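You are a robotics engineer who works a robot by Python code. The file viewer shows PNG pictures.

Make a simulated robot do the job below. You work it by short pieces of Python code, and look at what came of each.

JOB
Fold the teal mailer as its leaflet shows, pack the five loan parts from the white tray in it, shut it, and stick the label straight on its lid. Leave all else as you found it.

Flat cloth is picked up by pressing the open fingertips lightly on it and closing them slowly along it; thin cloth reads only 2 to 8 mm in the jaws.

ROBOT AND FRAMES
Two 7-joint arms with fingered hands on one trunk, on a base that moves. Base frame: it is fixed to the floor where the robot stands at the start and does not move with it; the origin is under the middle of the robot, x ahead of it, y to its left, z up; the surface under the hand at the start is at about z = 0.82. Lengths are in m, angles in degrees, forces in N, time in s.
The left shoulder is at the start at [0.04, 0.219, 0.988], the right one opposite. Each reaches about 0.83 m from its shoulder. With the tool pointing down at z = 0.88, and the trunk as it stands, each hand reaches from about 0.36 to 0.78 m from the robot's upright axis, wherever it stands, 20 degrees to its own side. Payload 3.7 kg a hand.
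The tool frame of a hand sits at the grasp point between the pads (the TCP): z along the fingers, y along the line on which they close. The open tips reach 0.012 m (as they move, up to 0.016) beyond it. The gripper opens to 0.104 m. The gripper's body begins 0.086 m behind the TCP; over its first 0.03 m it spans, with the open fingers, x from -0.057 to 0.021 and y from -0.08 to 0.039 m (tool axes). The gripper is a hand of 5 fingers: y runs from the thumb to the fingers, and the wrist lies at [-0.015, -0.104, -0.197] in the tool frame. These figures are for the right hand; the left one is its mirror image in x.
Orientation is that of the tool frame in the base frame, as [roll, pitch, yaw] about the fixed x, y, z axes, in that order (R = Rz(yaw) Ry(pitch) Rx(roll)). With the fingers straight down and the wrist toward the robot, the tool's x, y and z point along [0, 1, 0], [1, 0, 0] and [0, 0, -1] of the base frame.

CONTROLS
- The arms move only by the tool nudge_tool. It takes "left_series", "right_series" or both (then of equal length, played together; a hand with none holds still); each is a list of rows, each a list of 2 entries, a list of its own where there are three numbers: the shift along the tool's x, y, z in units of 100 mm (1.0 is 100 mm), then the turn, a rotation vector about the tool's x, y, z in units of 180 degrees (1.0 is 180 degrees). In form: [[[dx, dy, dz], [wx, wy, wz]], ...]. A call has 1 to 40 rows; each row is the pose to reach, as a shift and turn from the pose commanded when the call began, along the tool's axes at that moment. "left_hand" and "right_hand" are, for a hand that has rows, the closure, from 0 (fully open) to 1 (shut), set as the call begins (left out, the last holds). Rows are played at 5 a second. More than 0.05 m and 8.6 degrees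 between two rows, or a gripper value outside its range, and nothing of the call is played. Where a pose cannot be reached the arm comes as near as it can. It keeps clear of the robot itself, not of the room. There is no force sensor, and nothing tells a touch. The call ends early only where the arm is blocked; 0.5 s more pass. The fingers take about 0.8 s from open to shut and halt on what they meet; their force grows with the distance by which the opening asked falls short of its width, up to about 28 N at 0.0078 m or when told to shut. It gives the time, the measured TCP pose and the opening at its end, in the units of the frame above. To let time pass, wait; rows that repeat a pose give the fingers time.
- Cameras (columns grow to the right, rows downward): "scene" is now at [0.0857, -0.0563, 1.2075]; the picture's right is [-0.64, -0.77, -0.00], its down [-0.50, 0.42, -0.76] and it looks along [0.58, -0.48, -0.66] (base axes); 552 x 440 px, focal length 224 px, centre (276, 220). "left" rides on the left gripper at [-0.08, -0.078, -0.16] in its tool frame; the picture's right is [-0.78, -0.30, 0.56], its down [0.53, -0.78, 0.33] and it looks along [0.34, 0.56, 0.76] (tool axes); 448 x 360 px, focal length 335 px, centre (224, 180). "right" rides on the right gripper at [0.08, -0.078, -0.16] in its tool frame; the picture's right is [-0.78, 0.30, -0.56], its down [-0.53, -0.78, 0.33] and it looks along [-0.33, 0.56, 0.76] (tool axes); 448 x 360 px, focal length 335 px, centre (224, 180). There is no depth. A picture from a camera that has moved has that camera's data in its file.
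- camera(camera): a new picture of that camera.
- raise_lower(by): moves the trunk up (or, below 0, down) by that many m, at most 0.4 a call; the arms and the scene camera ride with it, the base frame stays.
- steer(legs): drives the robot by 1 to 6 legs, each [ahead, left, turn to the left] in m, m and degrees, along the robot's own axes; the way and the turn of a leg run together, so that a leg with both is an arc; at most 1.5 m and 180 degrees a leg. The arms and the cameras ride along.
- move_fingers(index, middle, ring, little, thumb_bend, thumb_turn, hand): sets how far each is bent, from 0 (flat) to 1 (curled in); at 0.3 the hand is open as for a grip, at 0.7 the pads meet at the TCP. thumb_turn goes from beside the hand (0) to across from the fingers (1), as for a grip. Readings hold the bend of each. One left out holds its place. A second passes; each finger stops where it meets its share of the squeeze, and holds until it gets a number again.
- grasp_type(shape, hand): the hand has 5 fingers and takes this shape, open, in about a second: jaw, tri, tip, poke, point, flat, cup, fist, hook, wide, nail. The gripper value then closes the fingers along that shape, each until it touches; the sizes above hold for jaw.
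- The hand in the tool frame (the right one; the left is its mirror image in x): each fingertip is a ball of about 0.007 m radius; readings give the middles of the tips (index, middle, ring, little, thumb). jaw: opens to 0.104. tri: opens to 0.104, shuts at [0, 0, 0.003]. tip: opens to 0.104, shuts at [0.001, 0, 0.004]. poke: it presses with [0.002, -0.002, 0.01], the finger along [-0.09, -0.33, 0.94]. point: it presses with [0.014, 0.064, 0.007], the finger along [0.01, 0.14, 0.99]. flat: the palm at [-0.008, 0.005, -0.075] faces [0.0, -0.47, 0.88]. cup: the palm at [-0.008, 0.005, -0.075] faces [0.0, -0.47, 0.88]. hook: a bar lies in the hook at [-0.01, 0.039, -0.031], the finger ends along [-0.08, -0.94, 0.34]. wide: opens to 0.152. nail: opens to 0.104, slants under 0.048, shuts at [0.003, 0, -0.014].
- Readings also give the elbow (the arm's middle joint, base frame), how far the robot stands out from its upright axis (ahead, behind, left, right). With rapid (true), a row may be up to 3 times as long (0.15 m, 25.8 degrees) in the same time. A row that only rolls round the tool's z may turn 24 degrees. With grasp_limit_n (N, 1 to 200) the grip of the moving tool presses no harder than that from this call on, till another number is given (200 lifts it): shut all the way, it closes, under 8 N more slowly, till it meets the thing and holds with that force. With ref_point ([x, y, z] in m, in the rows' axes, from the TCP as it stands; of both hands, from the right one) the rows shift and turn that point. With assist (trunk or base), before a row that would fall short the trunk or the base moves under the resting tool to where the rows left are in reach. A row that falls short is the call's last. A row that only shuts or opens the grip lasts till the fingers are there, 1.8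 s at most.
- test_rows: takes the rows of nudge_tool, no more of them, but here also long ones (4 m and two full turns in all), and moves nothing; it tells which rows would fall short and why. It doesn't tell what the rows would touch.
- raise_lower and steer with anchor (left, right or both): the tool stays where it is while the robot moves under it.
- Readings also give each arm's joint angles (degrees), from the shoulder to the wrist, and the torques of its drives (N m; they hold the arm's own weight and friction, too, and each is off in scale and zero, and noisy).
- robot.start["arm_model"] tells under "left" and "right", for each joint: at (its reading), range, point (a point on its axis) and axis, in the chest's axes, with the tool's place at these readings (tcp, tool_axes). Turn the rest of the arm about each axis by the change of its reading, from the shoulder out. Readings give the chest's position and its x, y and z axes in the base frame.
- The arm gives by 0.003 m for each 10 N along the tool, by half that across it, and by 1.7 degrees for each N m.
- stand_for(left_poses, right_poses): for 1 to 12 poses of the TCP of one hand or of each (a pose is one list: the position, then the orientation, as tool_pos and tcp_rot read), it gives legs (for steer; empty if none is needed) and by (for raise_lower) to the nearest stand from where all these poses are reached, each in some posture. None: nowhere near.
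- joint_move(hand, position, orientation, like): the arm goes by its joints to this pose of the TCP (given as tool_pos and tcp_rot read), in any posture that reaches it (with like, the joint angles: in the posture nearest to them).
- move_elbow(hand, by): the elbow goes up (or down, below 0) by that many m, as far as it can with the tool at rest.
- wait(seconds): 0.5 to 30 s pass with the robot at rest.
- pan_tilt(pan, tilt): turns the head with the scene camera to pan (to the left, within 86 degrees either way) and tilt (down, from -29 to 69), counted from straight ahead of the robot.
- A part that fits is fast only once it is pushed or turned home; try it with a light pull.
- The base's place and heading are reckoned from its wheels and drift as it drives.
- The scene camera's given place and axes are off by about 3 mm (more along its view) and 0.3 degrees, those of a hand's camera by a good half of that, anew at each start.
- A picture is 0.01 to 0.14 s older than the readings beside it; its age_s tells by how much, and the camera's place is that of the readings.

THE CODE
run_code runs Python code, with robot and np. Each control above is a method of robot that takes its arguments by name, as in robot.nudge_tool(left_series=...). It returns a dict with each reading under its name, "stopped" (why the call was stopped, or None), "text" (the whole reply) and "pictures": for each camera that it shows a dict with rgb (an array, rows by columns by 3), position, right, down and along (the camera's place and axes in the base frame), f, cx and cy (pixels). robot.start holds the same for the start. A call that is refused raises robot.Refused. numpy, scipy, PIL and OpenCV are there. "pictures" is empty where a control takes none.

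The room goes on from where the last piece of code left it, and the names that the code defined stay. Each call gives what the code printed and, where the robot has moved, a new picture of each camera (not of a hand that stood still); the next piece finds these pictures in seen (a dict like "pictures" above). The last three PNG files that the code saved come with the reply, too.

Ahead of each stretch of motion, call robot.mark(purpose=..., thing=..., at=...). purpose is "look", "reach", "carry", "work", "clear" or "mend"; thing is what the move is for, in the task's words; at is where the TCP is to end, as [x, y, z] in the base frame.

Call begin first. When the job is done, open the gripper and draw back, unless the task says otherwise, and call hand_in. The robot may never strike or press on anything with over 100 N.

Request:
begin()

```text
The code runs in /workdir/runs/start0.
clock: 0.0
left_tool_pos: [0.4697, -0.0459, 1.0257]
left_tcp_rot: [-180.0, 0.0, 90.0]
left_finger_gap: 0.1035
left_shape: jaw
left_bend: [0.3, 0.3, 0.3, 0.3, 0.3, 0.97]
left_fingertips: [[-0.0066, 0.0577, 0.0027], [0.0106, 0.059, 0.0039], [0.0285, 0.0596, 0.0005], [0.0436, 0.057, -0.0181], [0.0003, -0.0591, 0.0027]]
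left_joint angles: [105.2, 4.3, -62.5, 86.3, 64.7, -112.2, 71.7]
left_joint torques: [12.45, 1.98, 6.58, 0.3, -0.7, 0.26, -0.15]
left_elbow: [0.3445, 0.2244, 1.0805]
right_tool_pos: [0.3216, -0.3355, 1.0383]
right_tcp_rot: [-179.9, -0.2, 90.0]
right_finger_gap: 0.1036
right_shape: jaw
right_bend: [0.3, 0.3, 0.3, 0.3, 0.3, 0.97]
right_fingertips: [[0.0059, 0.0578, 0.0032], [-0.0112, 0.0597, 0.0035], [-0.0275, 0.0591, -0.0005], [-0.0435, 0.0571, -0.019], [0.0007, -0.0587, 0.0015]]
right_joint angles: [10.6, 105.0, 38.0, 121.9, 107.0, -91.9, 40.2]
right_joint torques: [3.91, 8.73, 4.89, -3.41, -0.52, 0.74, 0.03]
right_elbow: [0.0368, -0.5193, 1.0833]
trunk travel left (down, up): [-0.225, 0.246]
robot x, y, heading: [0.0032, -0.0007, 0.0]
stands out: [0.546, 0.428, 0.291, 0.598]
chest position: [0.0009, -0.0028, 0.988]
chest axes: [[1.0, 0.0, -0.0006], [0.0, 1.0, 0.002], [0.0006, -0.002, 1.0]]
head pan, tilt: [-39.7, 40.8]
at 0 s; pictures: scene, right, left
```

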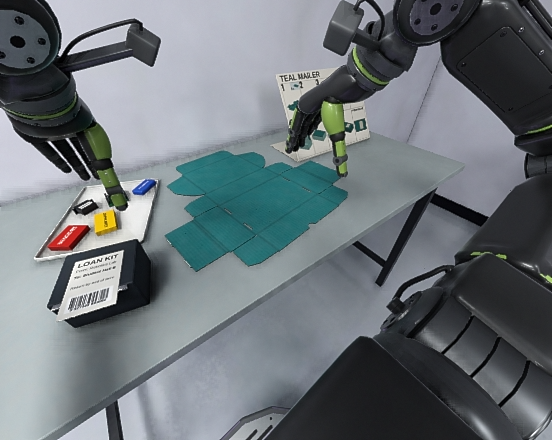

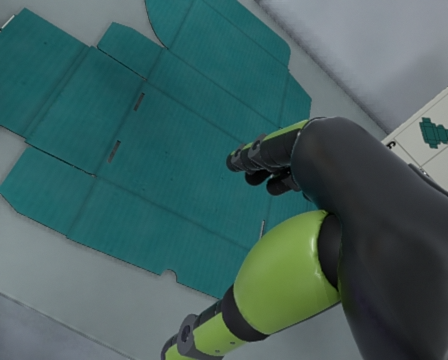

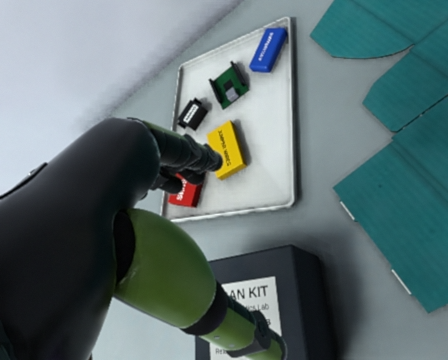

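```python
import numpy as np, cv2, json
from PIL import Image
S=robot.start
print(S.keys())
for k,v in S.items():
    if k not in('pictures','text'): print(k, v if k!='arm_model' else json.dumps(v))
for c,p in S['pictures'].items():
    print(c,{k:(v if k!='rgb' else v.shape) for k,v in p.items()})
def save(p,name,s=3,crop=None):
    im=p['rgb'] if isinstance(p,dict) else p
    if crop: im=im[crop[1]:crop[3],crop[0]:crop[2]]
    im=cv2.resize(np.ascontiguousarray(im),None,fx=s,fy=s,interpolation=cv2.INTER_CUBIC)
    Image.fromarray(im).save(name)
save(S['pictures']['scene'],'a.png',3)
save(S['pictures']['right'],'b.png',3)
save(S['pictures']['left'],'c.png',3)
```

```text
dict_keys(['stopped', 'text', 'clock', 'left_tool_pos', 'left_tcp_rot', 'left_finger_gap', 'left_shape', 'left_bend', 'left_fingertips', 'left_joint angles', 'left_joint torques', 'left_elbow', 'right_tool_pos', 'right_tcp_rot', 'right_finger_gap', 'right_shape', 'right_bend', 'right_fingertips', 'right_joint angles', 'right_joint torques', 'right_elbow', 'trunk travel left (down, up)', 'robot x, y, heading', 'stands out', 'chest position', 'chest axes', 'head pan, tilt', 'pictures', 'arm_model'])
stopped None
clock 0.0
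left_tool_pos [0.4697, -0.0459, 1.0257]
left_tcp_rot [-180.0, 0.0, 90.0]
left_finger_gap 0.1035
left_shape jaw
left_bend [0.3, 0.3, 0.3, 0.3, 0.3, 0.97]
left_fingertips [[-0.0066, 0.0577, 0.0027], [0.0106, 0.059, 0.0039], [0.0285, 0.0596, 0.0005], [0.0436, 0.057, -0.0181], [0.0003, -0.0591, 0.0027]]
left_joint angles [105.2, 4.3, -62.5, 86.3, 64.7, -112.2, 71.7]
left_joint torques [12.45, 1.98, 6.58, 0.3, -0.7, 0.26, -0.15]
left_elbow [0.3445, 0.2244, 1.0805]
right_tool_pos [0.3216, -0.3355, 1.0383]
right_tcp_rot [-179.9, -0.2, 90.0]
right_finger_gap 0.1036
right_shape jaw
right_bend [0.3, 0.3, 0.3, 0.3, 0.3, 0.97]
right_fingertips [[0.0059, 0.0578, 0.0032], [-0.0112, 0.0597, 0.0035], [-0.0275, 0.0591, -0.0005], [-0.0435, 0.0571, -0.019], [0.0007, -0.0587, 0.0015]]
right_joint angles [10.6, 105.0, 38.0, 121.9, 107.0, -91.9, 40.2]
right_joint torques [3.91, 8.73, 4.89, -3.41, -0.52, 0.74, 0.03]
right_elbow [0.0368, -0.5193, 1.0833]
trunk travel left (down, up) [-0.225, 0.246]
robot x, y, heading [0.0032, -0.0007, 0.0]
stands out [0.546, 0.428, 0.291, 0.598]
chest position [0.0009, -0.0028, 0.988]
chest axes [[1.0, 0.0, -0.0006], [0.0, 1.0, 0.002], [0.0006, -0.002, 1.0]]
head pan, tilt [-39.7, 40.8]
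arm_model {"left": {"at": [105.16, 4.31, -62.55, 86.33, 64.69, -112.22, 71.67], "range": [[-66.0, 170.0], [-23.0, 147.0], [-147.0, 147.0], [2.0, 144.0], [-164.0, 164.0], [-115.0, 115.0], [-172.0, 172.0]], "point": [[0.0394, 0.1526, 0.0003], [0.0394, 0.2211, 0.0002], [0.131, 0.2283, 0.025], [0.3436, 0.2274, 0.0923], [0.3634, 0.1478, 0.1419], [0.3644, -0.0268, 0.2374], [0.3975, -0.0269, 0.1935]], "axis": [[0.0, -1.0, 0.002], [-0.262, 0.0019, 0.9651], [-0.9623, -0.0756, -0.2611], [0.2659, -0.4614, -0.8464], [-0.0053, 0.8773, -0.4799], [-0.7577, -0.3167, -0.5705], [-0.6021, 0.0022, 0.7984]], "slides": [false, false, false, false, false, false, false], "tcp": [0.4689, -0.0424, 0.0402], "tool_axes": [[-0.0006, 1.0, -0.0031], [1.0, 0.0006, 0.0003], [0.0003, -0.0031, -1.0]]}, "right": {"at": [10.58, 104.98, 37.99, 121.87, 107.0, -91.89, 40.19], "range": [[-66.0, 170.0], [-23.0, 147.0], [-147.0, 147.0], [2.0, 144.0], [-164.0, 164.0], [-115.0, 115.0], [-172.0, 172.0]], "point": [[0.0394, -0.1487, 0.0009], [0.0394, -0.2172, 0.001], [0.0349, -0.3091, 0.0254], [0.0377, -0.5202, 0.0968], [0.0992, -0.4744, 0.1542], [0.2166, -0.3458, 0.2506], [0.2497, -0.3459, 0.2067]], "axis": [[0.0, -1.0, 0.002], [-0.9829, -0.0004, -0.1841], [-0.0476, -0.9655, 0.256], [-0.7452, 0.205, 0.6346], [0.59, 0.6461, 0.4842], [0.5151, -0.763, 0.3905], [0.6019, -0.0023, -0.7985]], "slides": [false, false, false, false, false, false, false], "tcp": [0.3211, -0.3313, 0.0534], "tool_axes": [[0.0003, 1.0, -0.0027], [1.0, -0.0003, 0.0001], [0.0001, -0.0027, -1.0]]}}
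scene {'position': array([ 0.0857, -0.0563,  1.2075]), 'right': array([-0.6385, -0.7696, -0.0012]), 'down': array([-0.5035,  0.4189, -0.7556]), 'along': array([ 0.582 , -0.4819, -0.655 ]), 'f': 223.9, 'cx': 276.0, 'cy': 220.0, 'age_s': 0.091, 'rgb': (440, 552, 3)}
right {'position': array([ 0.2465, -0.2554,  1.1973]), 'right': array([ 0.2957, -0.7777,  0.5547]), 'down': array([-0.7768, -0.5337, -0.3342]), 'along': array([ 0.556 , -0.3321, -0.7619]), 'f': 335.3, 'cx': 224.0, 'cy': 180.0, 'age_s': 0.098, 'rgb': (360, 448, 3)}
left {'position': array([ 0.3934, -0.127 ,  1.1861]), 'right': array([-0.2974, -0.7745, -0.5582]), 'down': array([-0.7769,  0.5362, -0.3301]), 'along': array([ 0.555 ,  0.3356, -0.7612]), 'f': 335.3, 'cx': 224.0, 'cy': 180.0, 'age_s': 0.086, 'rgb': (360, 448, 3)}
at 0 s; pictures: a.png, b.png, c.png
```

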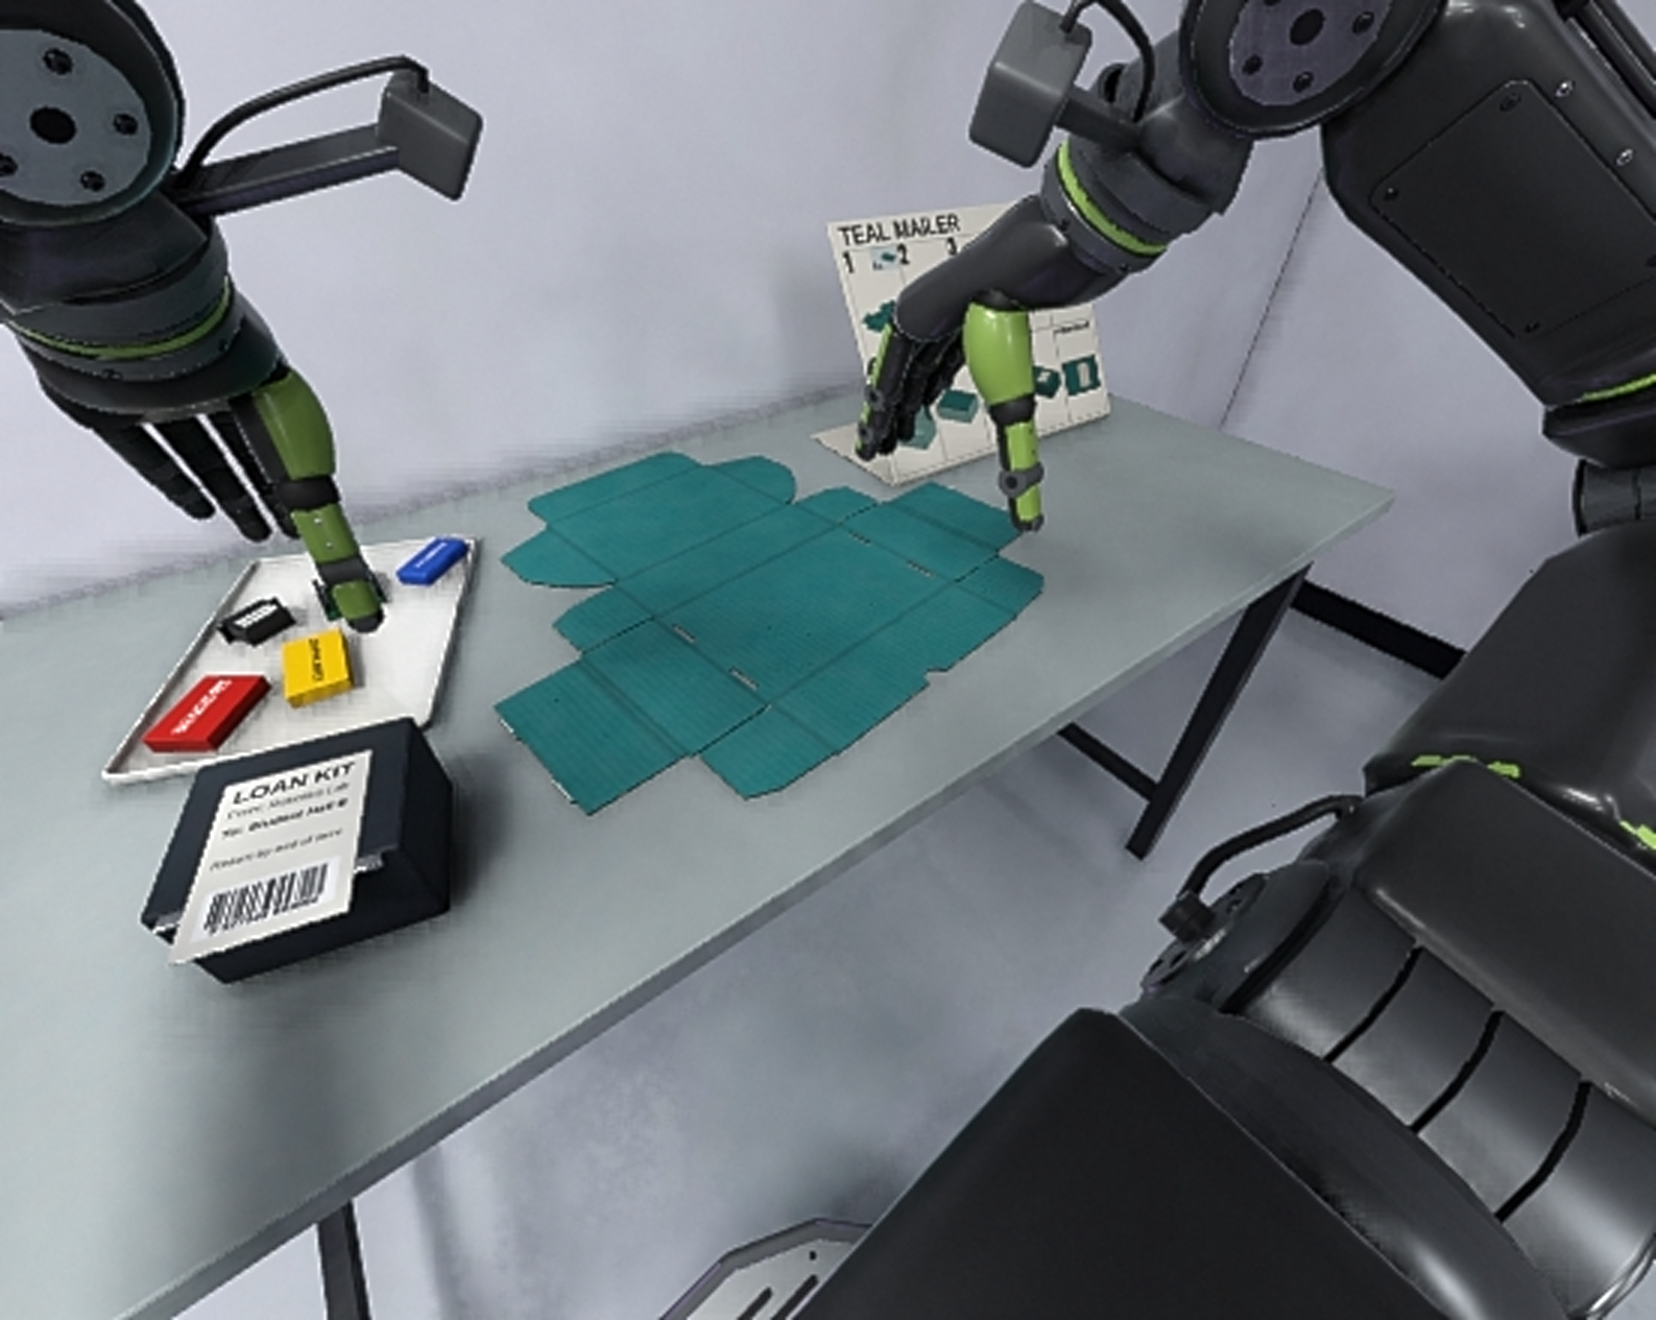

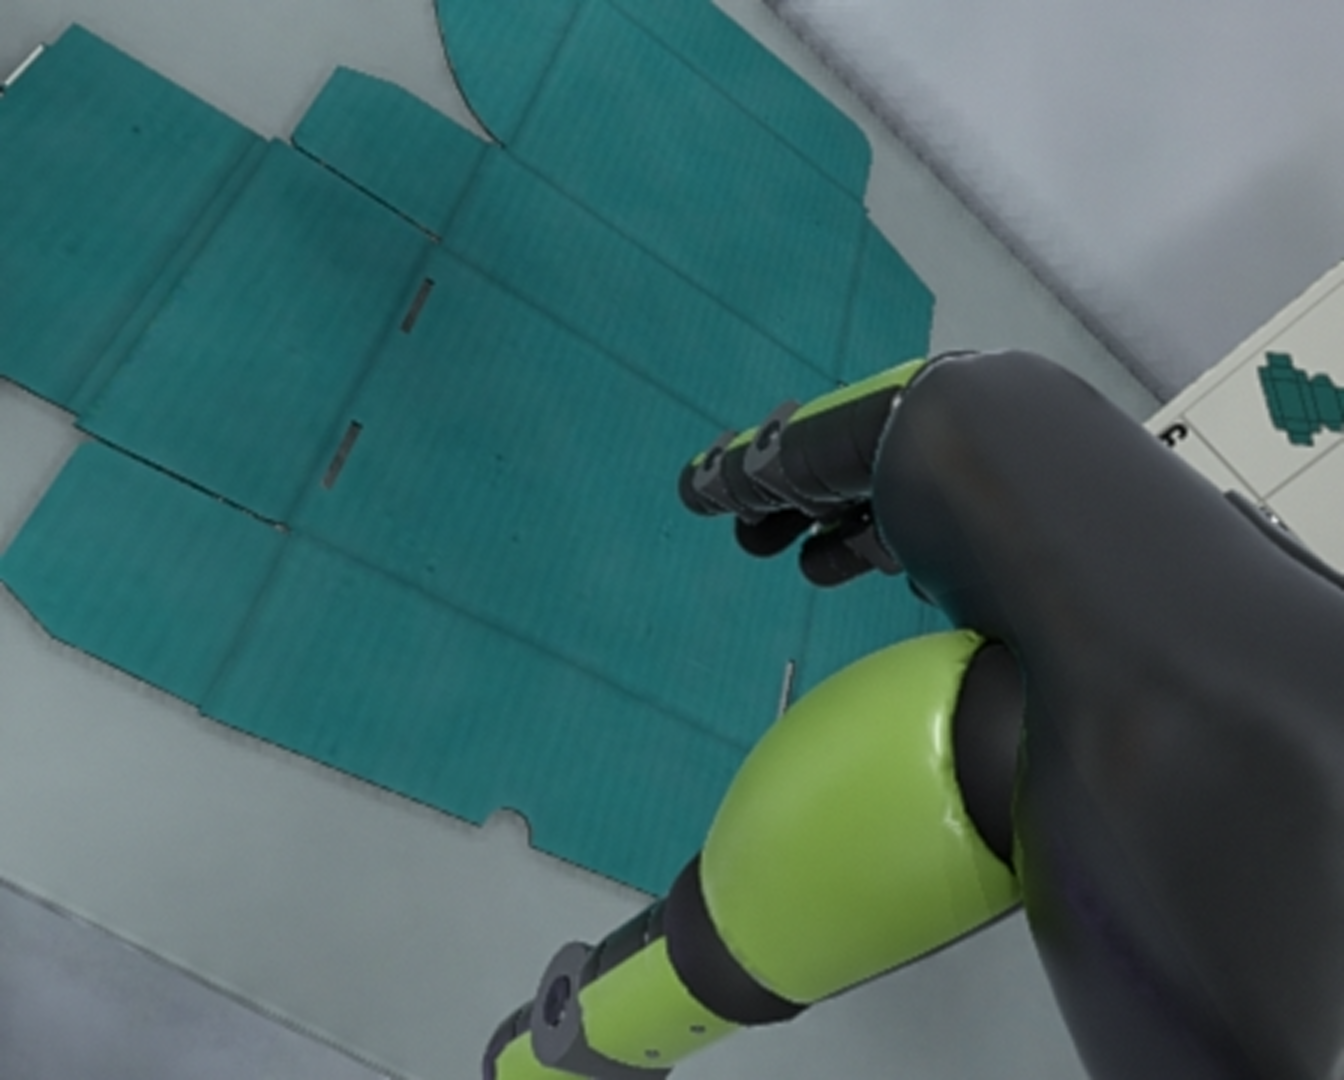

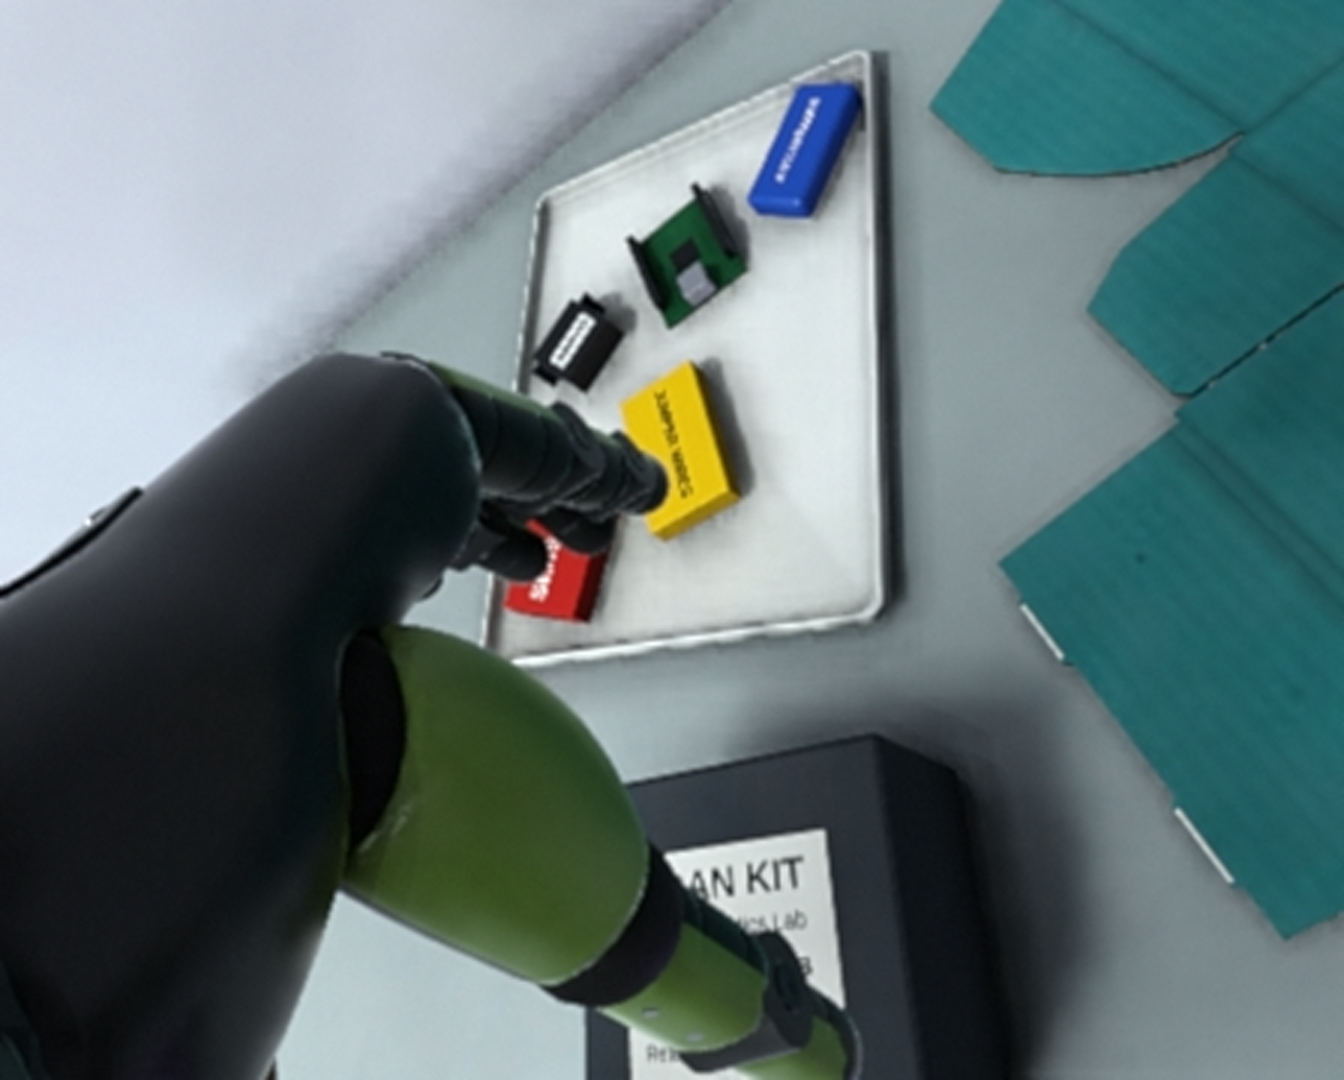

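```python
from scipy.spatial.transform import Rotation as Rot
def ray(p,u,v):
    d=np.array(p['along'])+np.array(p['right'])*(u-p['cx'])/p['f']+np.array(p['down'])*(v-p['cy'])/p['f']
    return np.array(p['position']),d/np.linalg.norm(d)
def onz(p,u,v,z):
    o,d=ray(p,u,v); return o+d*(z-o[2])/d[2]
def proj(p,X):
    X=np.asarray(X,float)-np.array(p['position'])
    a=X@np.array(p['along'])
    return np.stack([p['cx']+p['f']*(X@np.array(p['right']))/a, p['cy']+p['f']*(X@np.array(p['down']))/a],-1)
def tri(obs):
    A=np.zeros((3,3));b=np.zeros(3)
    for p,u,v in obs:
        o,d=ray(p,u,v);M=np.eye(3)-np.outer(d,d);A+=M;b+=M@o
    X=np.linalg.solve(A,b)
    return X,[np.round(proj(p,X)-[u,v],1) for p,u,v in obs]
def top(p,z,x0,x1,y0,y1,res=0.0007,grid=True,step=0.05):
    # image up = +x, left=+y
    xs=np.arange(x1,x0,-res);ys=np.arange(y1,y0,-res)
    X,Y=np.meshgrid(xs,ys,indexing='ij')
    P=np.stack([X,Y,np.full_like(X,z)],-1)
    uv=proj(p,P).astype(np.float32)
    im=cv2.remap(np.ascontiguousarray(p['rgb']),uv[...,0]-0.5,uv[...,1]-0.5,cv2.INTER_CUBIC)
    if grid:
        for x in np.arange(np.ceil(x0/step)*step,x1,step):
            r=int(round((x1-x)/res)); cv2.line(im,(0,r),(12,r),(255,255,0),1); cv2.putText(im,'%.2f'%x,(14,r+4),0,0.45,(255,255,0),1)
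            for y in np.arange(np.ceil(y0/step)*step,y1,step):
                c=int(round((y1-y)/res)); cv2.drawMarker(im,(c,r),(255,60,60),cv2.MARKER_CROSS,7,1)
        for y in np.arange(np.ceil(y0/step)*step,y1,step):
            c=int(round((y1-y)/res)); cv2.putText(im,'%.2f'%y,(c-20,14),0,0.45,(255,255,0),1)
    return im
P0=S['pictures']
for n,c in zip('abc',['scene','right','left']):
    Image.fromarray(top(P0[c],0.822,0.2,0.8,-0.8,0.2)).save(n+'.png')
# triangulate a few points
for nm,obs in dict(
 cornerTL=[(P0['scene'],495/3,707/3),(P0['right'],76/3,23/3),(P0['left'],1000/3,565/3)],
 cornerBL=[(P0['scene'],589/3,814/3),(P0['left'],1286/3,939/3)],
 dustL=[(P0['scene'],552/3,625/3),(P0['right'],339/3,66/3),(P0['left'],1088/3,309/3)],
 ear=[(P0['scene'],500/3,558/3),(P0['left'],930/3,106/3)],
 c1=[(P0['scene'],769/3,706/3),(P0['right'],288/3,530/3)],
 c2=[(P0['scene'],749/3,798/3),(P0['right'],0/3,572/3)],
 ).items(): print(nm,tri(obs))
```

```text
cornerTL (array([ 0.56115655, -0.09237846,  0.82205861]), [array([-1.8, -0.6]), array([-0.7,  2.5]), array([ 1.8, -1. ])])
cornerBL (array([ 0.41229836, -0.10672186,  0.81862171]), [array([-1.1,  0.3]), array([ 2.8, -0.4])])
dustL (array([ 0.63647811, -0.17196962,  0.82115874]), [array([-1.3, -0.4]), array([-0.5,  1.7]), array([ 1.5, -1. ])])
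ear (array([ 0.78220141, -0.17508588,  0.82096277]), [array([-1. ,  0.1]), array([ 2.1, -0.9])])
c1 (array([ 0.42103422, -0.26829586,  0.81750265]), [array([-0.8, -0.3]), array([0.1, 1.8])])
c2 (array([ 0.35402354, -0.20105787,  0.8195229 ]), [array([-1.4, -0.6]), array([0.2, 3.3])])
at 0 s; pictures: a.png, b.png, c.png
```

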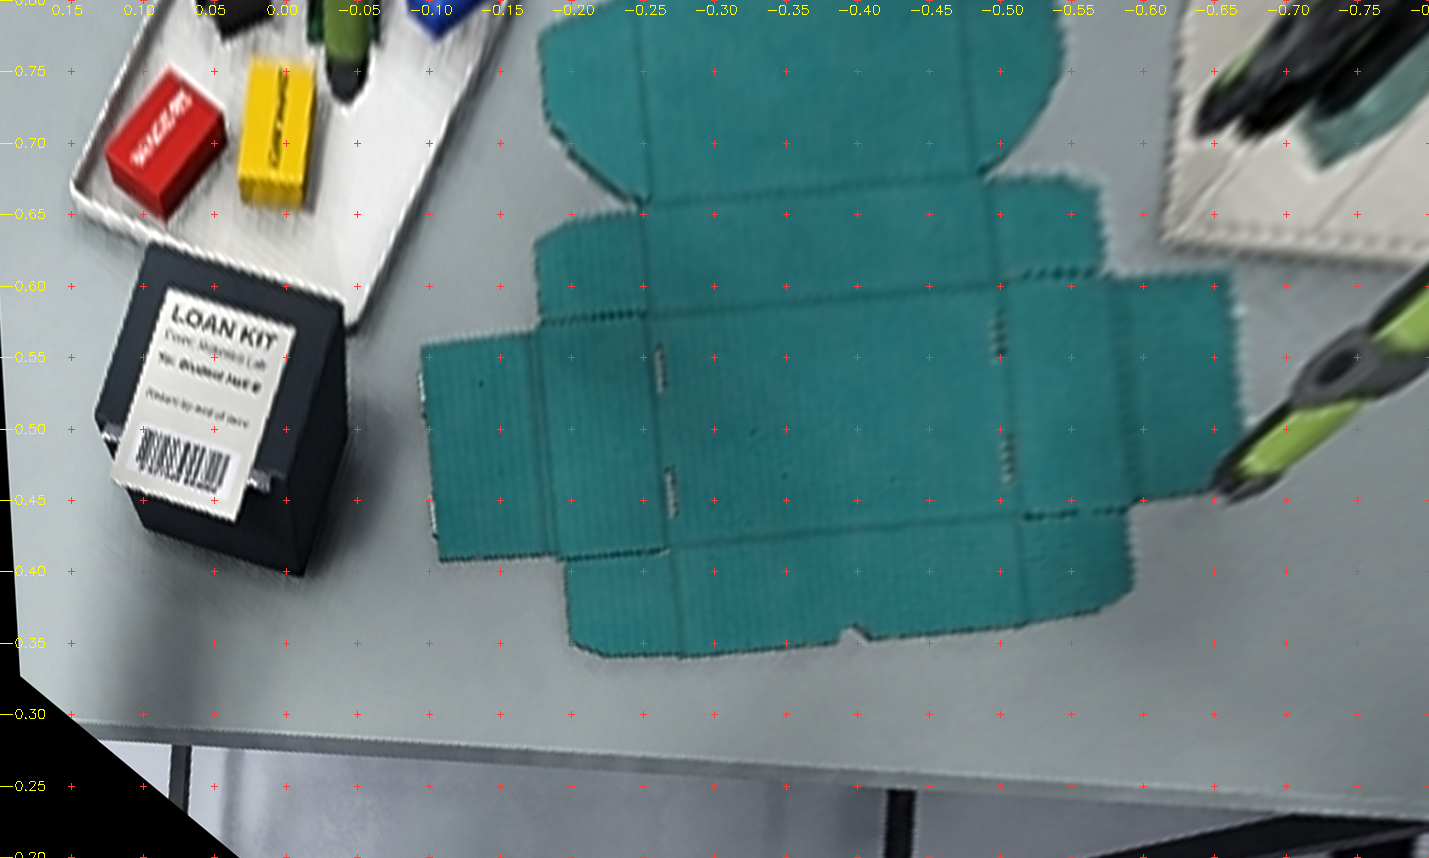

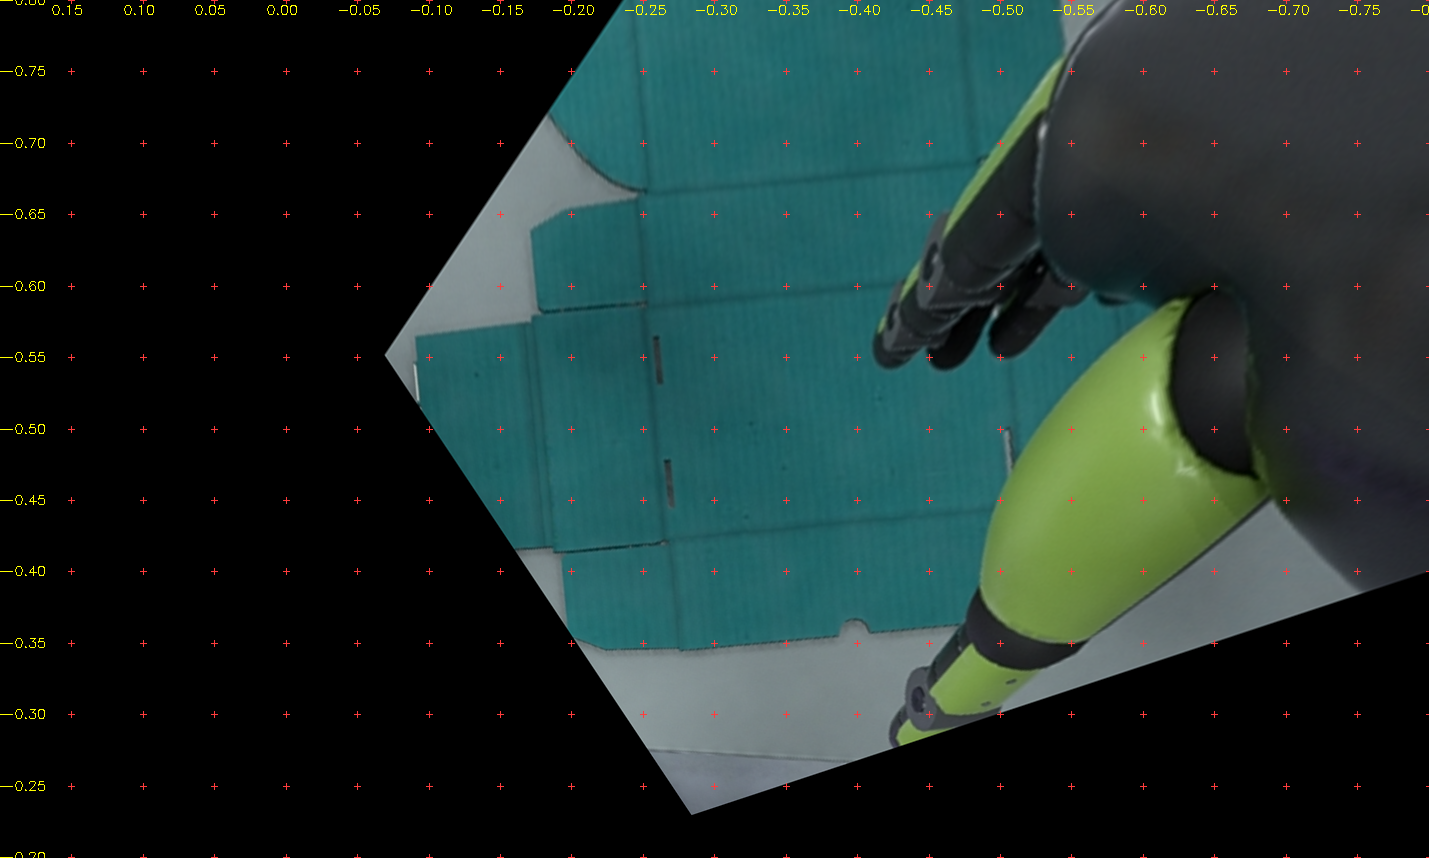

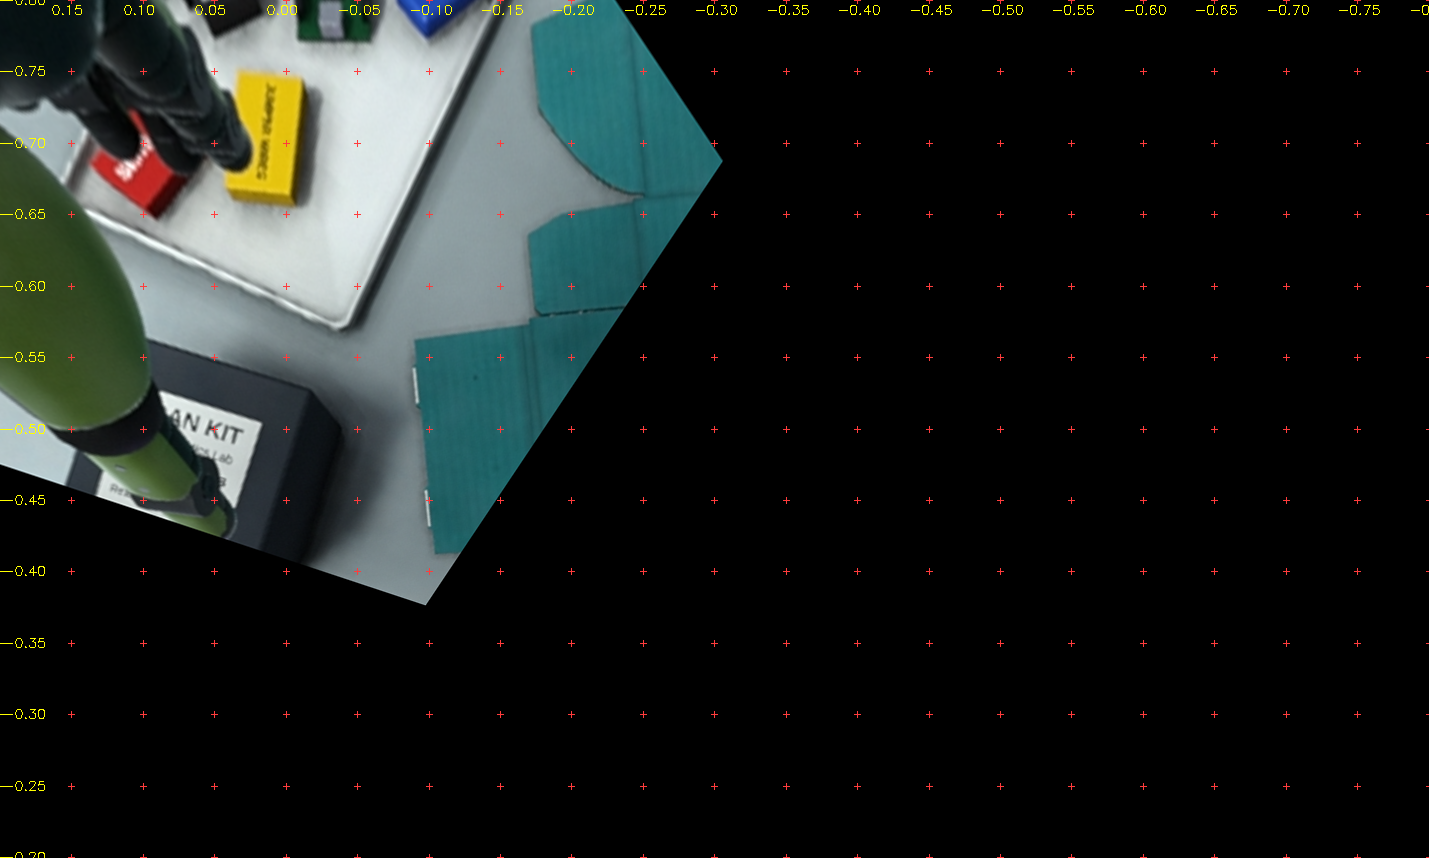

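```python
p=P0['scene']
for nm,(u,v) in dict(bl=(892,485),br=(1110,415),bk=(812,436),tabR=(1393,497),tabE=(100,1320),tabE2=(1000,715),tabFar=(400,545),tabFarR=(1110,395)).items(): print(nm,onz(p,u/3,v/3,0.82))
Image.fromarray(top(p,0.821,0.2,1.1,-1.1,0.25,res=0.001)).save('a.png')
save(p,'b.png',8,(260,55,385,175))
import inspect
print([m for m in dir(robot) if not m.startswith('_')])
for m in ['nudge_tool','test_rows','steer','raise_lower','move_fingers','grasp_type','joint_move','stand_for','mark','pan_tilt','camera']:
    try: print(m,inspect.signature(getattr(robot,m)))
    except Exception as e: print(m,e)
```

```text
bl [ 0.63731876 -0.61808586  0.82      ]
br [ 0.59324031 -1.03325037  0.82      ]
bk [ 0.821404  -0.6363724  0.82     ]
tabR [ 0.22270405 -1.06545057  0.82      ]
tabE [0.3019923  0.15569625 0.82      ]
tabE2 [ 0.28954593 -0.40462272  0.82      ]
tabFar [ 0.87938289 -0.10298709  0.82      ]
tabFarR [ 0.64144365 -1.10827143  0.82      ]
['Refused', 'start']
nudge_tool (**given)
test_rows (**given)
steer (**given)
raise_lower (**given)
move_fingers (**given)
grasp_type (**given)
joint_move (**given)
stand_for (**given)
mark (**given)
pan_tilt (**given)
camera (**given)
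at 0 s; pictures: a.png, b.png
```

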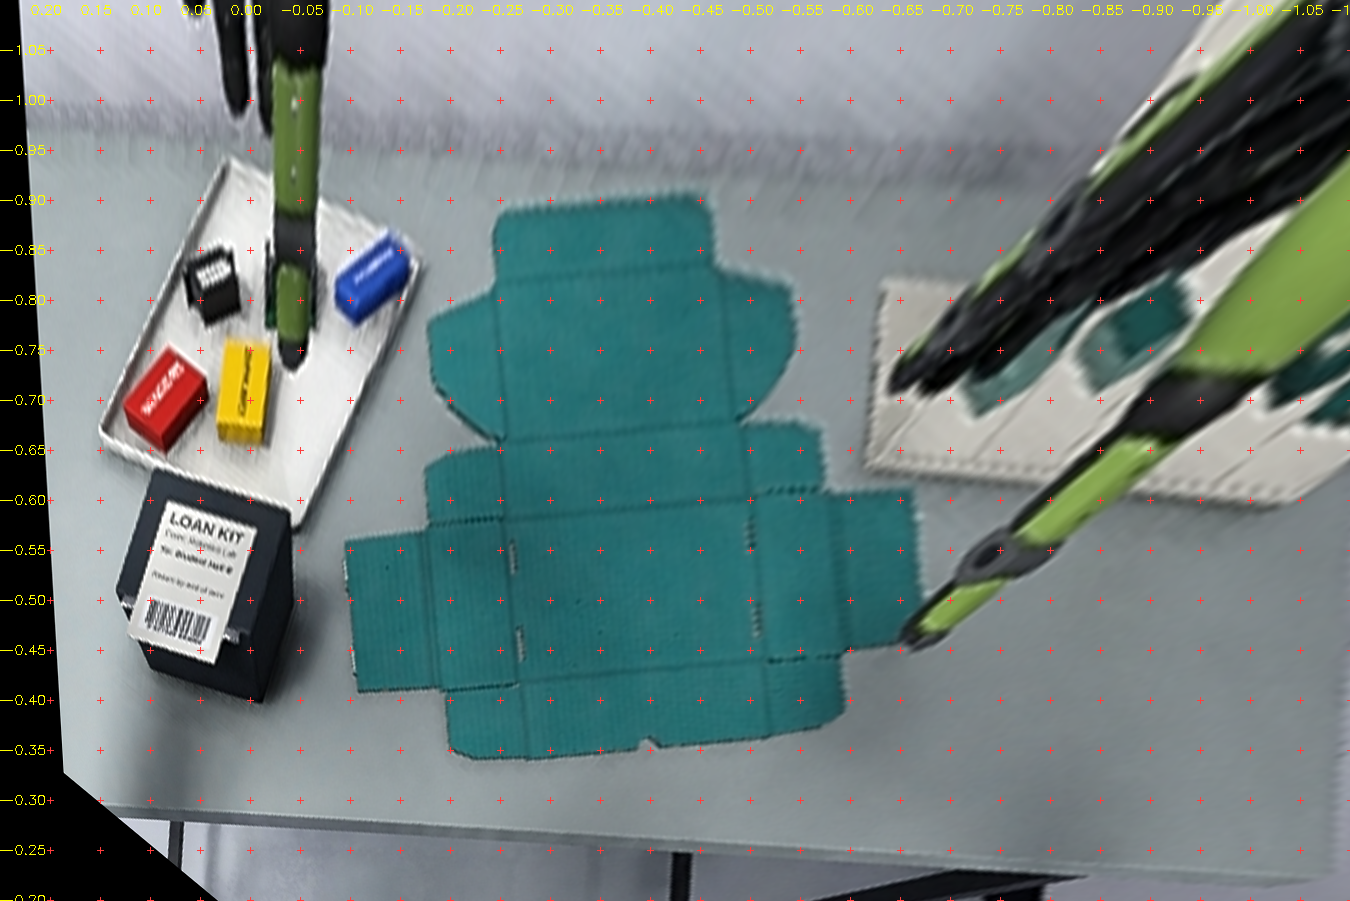

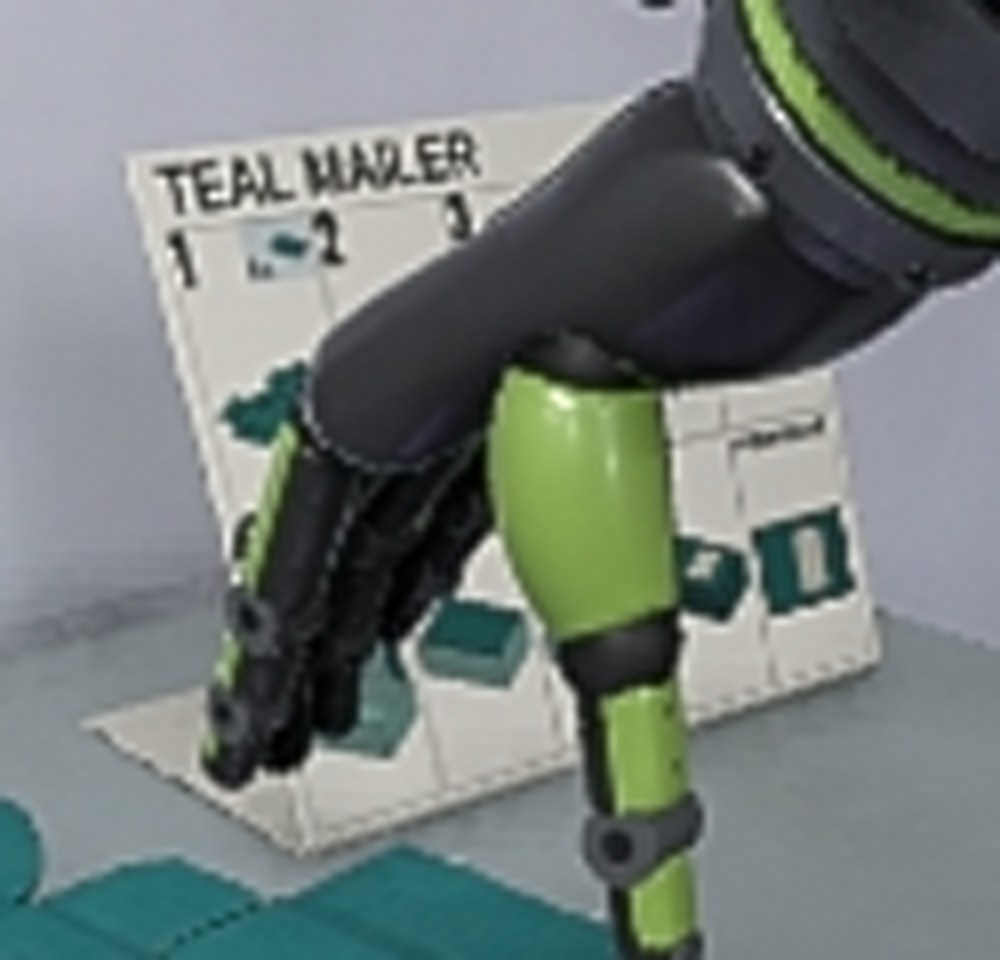

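```python
robot.mark(purpose="reach",thing="teal mailer",at=[0.37,-0.73,1.04])
r=robot.steer(legs=[[0.0,-0.42,5.0]])
print(r['text'])
r=robot.pan_tilt(pan=-12,tilt=42)
print(r['text'])
```

```text
clock: 3.3
left_tool_pos: [0.4901, -0.4259, 1.0273]
left_tcp_rot: [-179.9, -0.2, 95.2]
left_finger_gap: 0.1035
left_shape: jaw
left_bend: [0.3, 0.3, 0.3, 0.3, 0.3, 0.97]
left_fingertips: [[-0.0066, 0.0577, 0.0027], [0.0106, 0.059, 0.0039], [0.0285, 0.0596, 0.0005], [0.0436, 0.057, -0.0181], [0.0003, -0.0591, 0.0027]]
left_joint angles: [105.2, 4.2, -62.6, 86.2, 64.7, -112.2, 71.6]
left_joint torques: [12.52, 2.69, 6.8, 0.68, -0.7, 0.24, -0.17]
left_elbow: [0.3379, -0.1671, 1.0801]
right_tool_pos: [0.3687, -0.7266, 1.0382]
right_tcp_rot: [-179.8, -0.2, 95.0]
right_finger_gap: 0.1036
right_shape: jaw
right_bend: [0.3, 0.3, 0.3, 0.3, 0.3, 0.97]
right_fingertips: [[0.0059, 0.0578, 0.0032], [-0.0112, 0.0597, 0.0035], [-0.0275, 0.0591, -0.0005], [-0.0435, 0.0571, -0.019], [0.0007, -0.0587, 0.0015]]
right_joint angles: [10.7, 104.9, 38.0, 121.8, 107.0, -92.0, 40.2]
right_joint torques: [3.63, 9.12, 5.08, -3.26, -0.42, 0.81, 0.06]
right_elbow: [0.1004, -0.9376, 1.0823]
trunk travel left (down, up): [-0.225, 0.246]
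robot x, y, heading: [0.0163, -0.4198, 5.1]
stands out: [0.546, 0.428, 0.29, 0.599]
chest position: [0.0182, -0.4227, 0.9882]
chest axes: [[0.996, 0.0897, -0.0006], [-0.0897, 0.996, 0.0025], [0.0008, -0.0024, 1.0]]
head pan, tilt: [-39.7, 40.8]
clock: 4.6
left_tool_pos: [0.49, -0.426, 1.0265]
left_tcp_rot: [-179.9, -0.1, 95.2]
left_finger_gap: 0.1035
left_shape: jaw
left_bend: [0.3, 0.3, 0.3, 0.3, 0.3, 0.97]
left_fingertips: [[-0.0066, 0.0577, 0.0027], [0.0106, 0.059, 0.0039], [0.0285, 0.0596, 0.0005], [0.0436, 0.057, -0.0181], [0.0003, -0.0591, 0.0027]]
left_joint angles: [105.2, 4.2, -62.6, 86.2, 64.7, -112.2, 71.6]
left_joint torques: [12.48, 1.7, 6.68, 0.37, -0.7, 0.27, -0.15]
left_elbow: [0.3379, -0.1671, 1.0801]
right_tool_pos: [0.368, -0.7265, 1.0384]
right_tcp_rot: [-179.8, -0.1, 95.0]
right_finger_gap: 0.1036
right_shape: jaw
right_bend: [0.3, 0.3, 0.3, 0.3, 0.3, 0.97]
right_fingertips: [[0.0059, 0.0578, 0.0032], [-0.0112, 0.0597, 0.0035], [-0.0275, 0.0591, -0.0005], [-0.0435, 0.0571, -0.019], [0.0007, -0.0587, 0.0015]]
right_joint angles: [10.6, 104.9, 38.0, 121.9, 107.0, -92.0, 40.2]
right_joint torques: [3.98, 8.52, 4.87, -3.34, -0.49, 0.71, 0.03]
right_elbow: [0.1004, -0.9376, 1.0823]
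trunk travel left (down, up): [-0.225, 0.246]
robot x, y, heading: [0.0163, -0.4198, 5.1]
stands out: [0.546, 0.428, 0.29, 0.598]
chest position: [0.0181, -0.4223, 0.9883]
chest axes: [[0.996, 0.0897, -0.0006], [-0.0897, 0.996, 0.002], [0.0007, -0.0019, 1.0]]
head pan, tilt: [-11.9, 42.0]
at 5 s; pictures: scene, right, left
```

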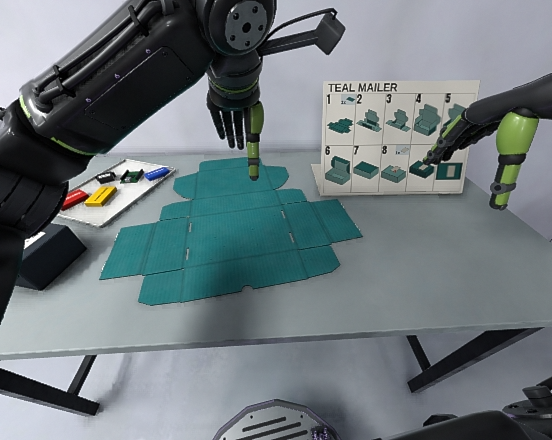

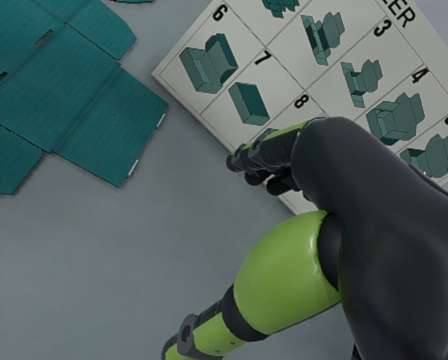

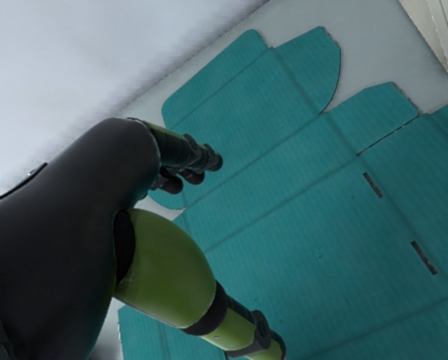

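```python
P1=dict(seen)
def rect(p,O,ex,ey,w,h,res):
    us=np.arange(0,w,res);vs=np.arange(h,0,-res)
    V,U=np.meshgrid(vs,us,indexing='ij')
    P=O+U[...,None]*ex+V[...,None]*ey
    uv=proj(p,P).astype(np.float32)
    return cv2.remap(np.ascontiguousarray(p['rgb']),uv[...,0]-0.5,uv[...,1]-0.5,cv2.INTER_LANCZOS4)
p=P1['scene']
bl=onz(p,323,196,0.82);br=onz(p,463,194,0.82)
tl,e=tri([(p,323,81),(P0['scene'],828/3,222/3)])
print(bl,br,tl,e)
ex=(br-bl)/np.linalg.norm(br-bl);ey=tl-bl;ey-=ex*(ey@ex);ey/=np.linalg.norm(ey)
LF=(bl,ex,ey);print(LF)
Image.fromarray(rect(p,bl-0.01*ex-0.01*ey,ex,ey,0.45,0.33,0.0003)).save('a.png')
Image.fromarray(rect(P1['right'],bl-0.01*ex-0.01*ey,ex,ey,0.45,0.33,0.0003)).save('b.png')
```

```text
[ 0.63259126 -0.62918937  0.82      ] [ 0.59270647 -1.04056081  0.82      ] [ 0.78130465 -0.633333    1.08306371] [array([-0. , -0.2]), array([0. , 0.2])]
(array([ 0.63259126, -0.62918937,  0.82      ]), array([-0.09650313, -0.99533268,  0.        ]), array([ 0.48908868, -0.04741991,  0.8709441 ]))
at 5 s; pictures: a.png, b.png
```

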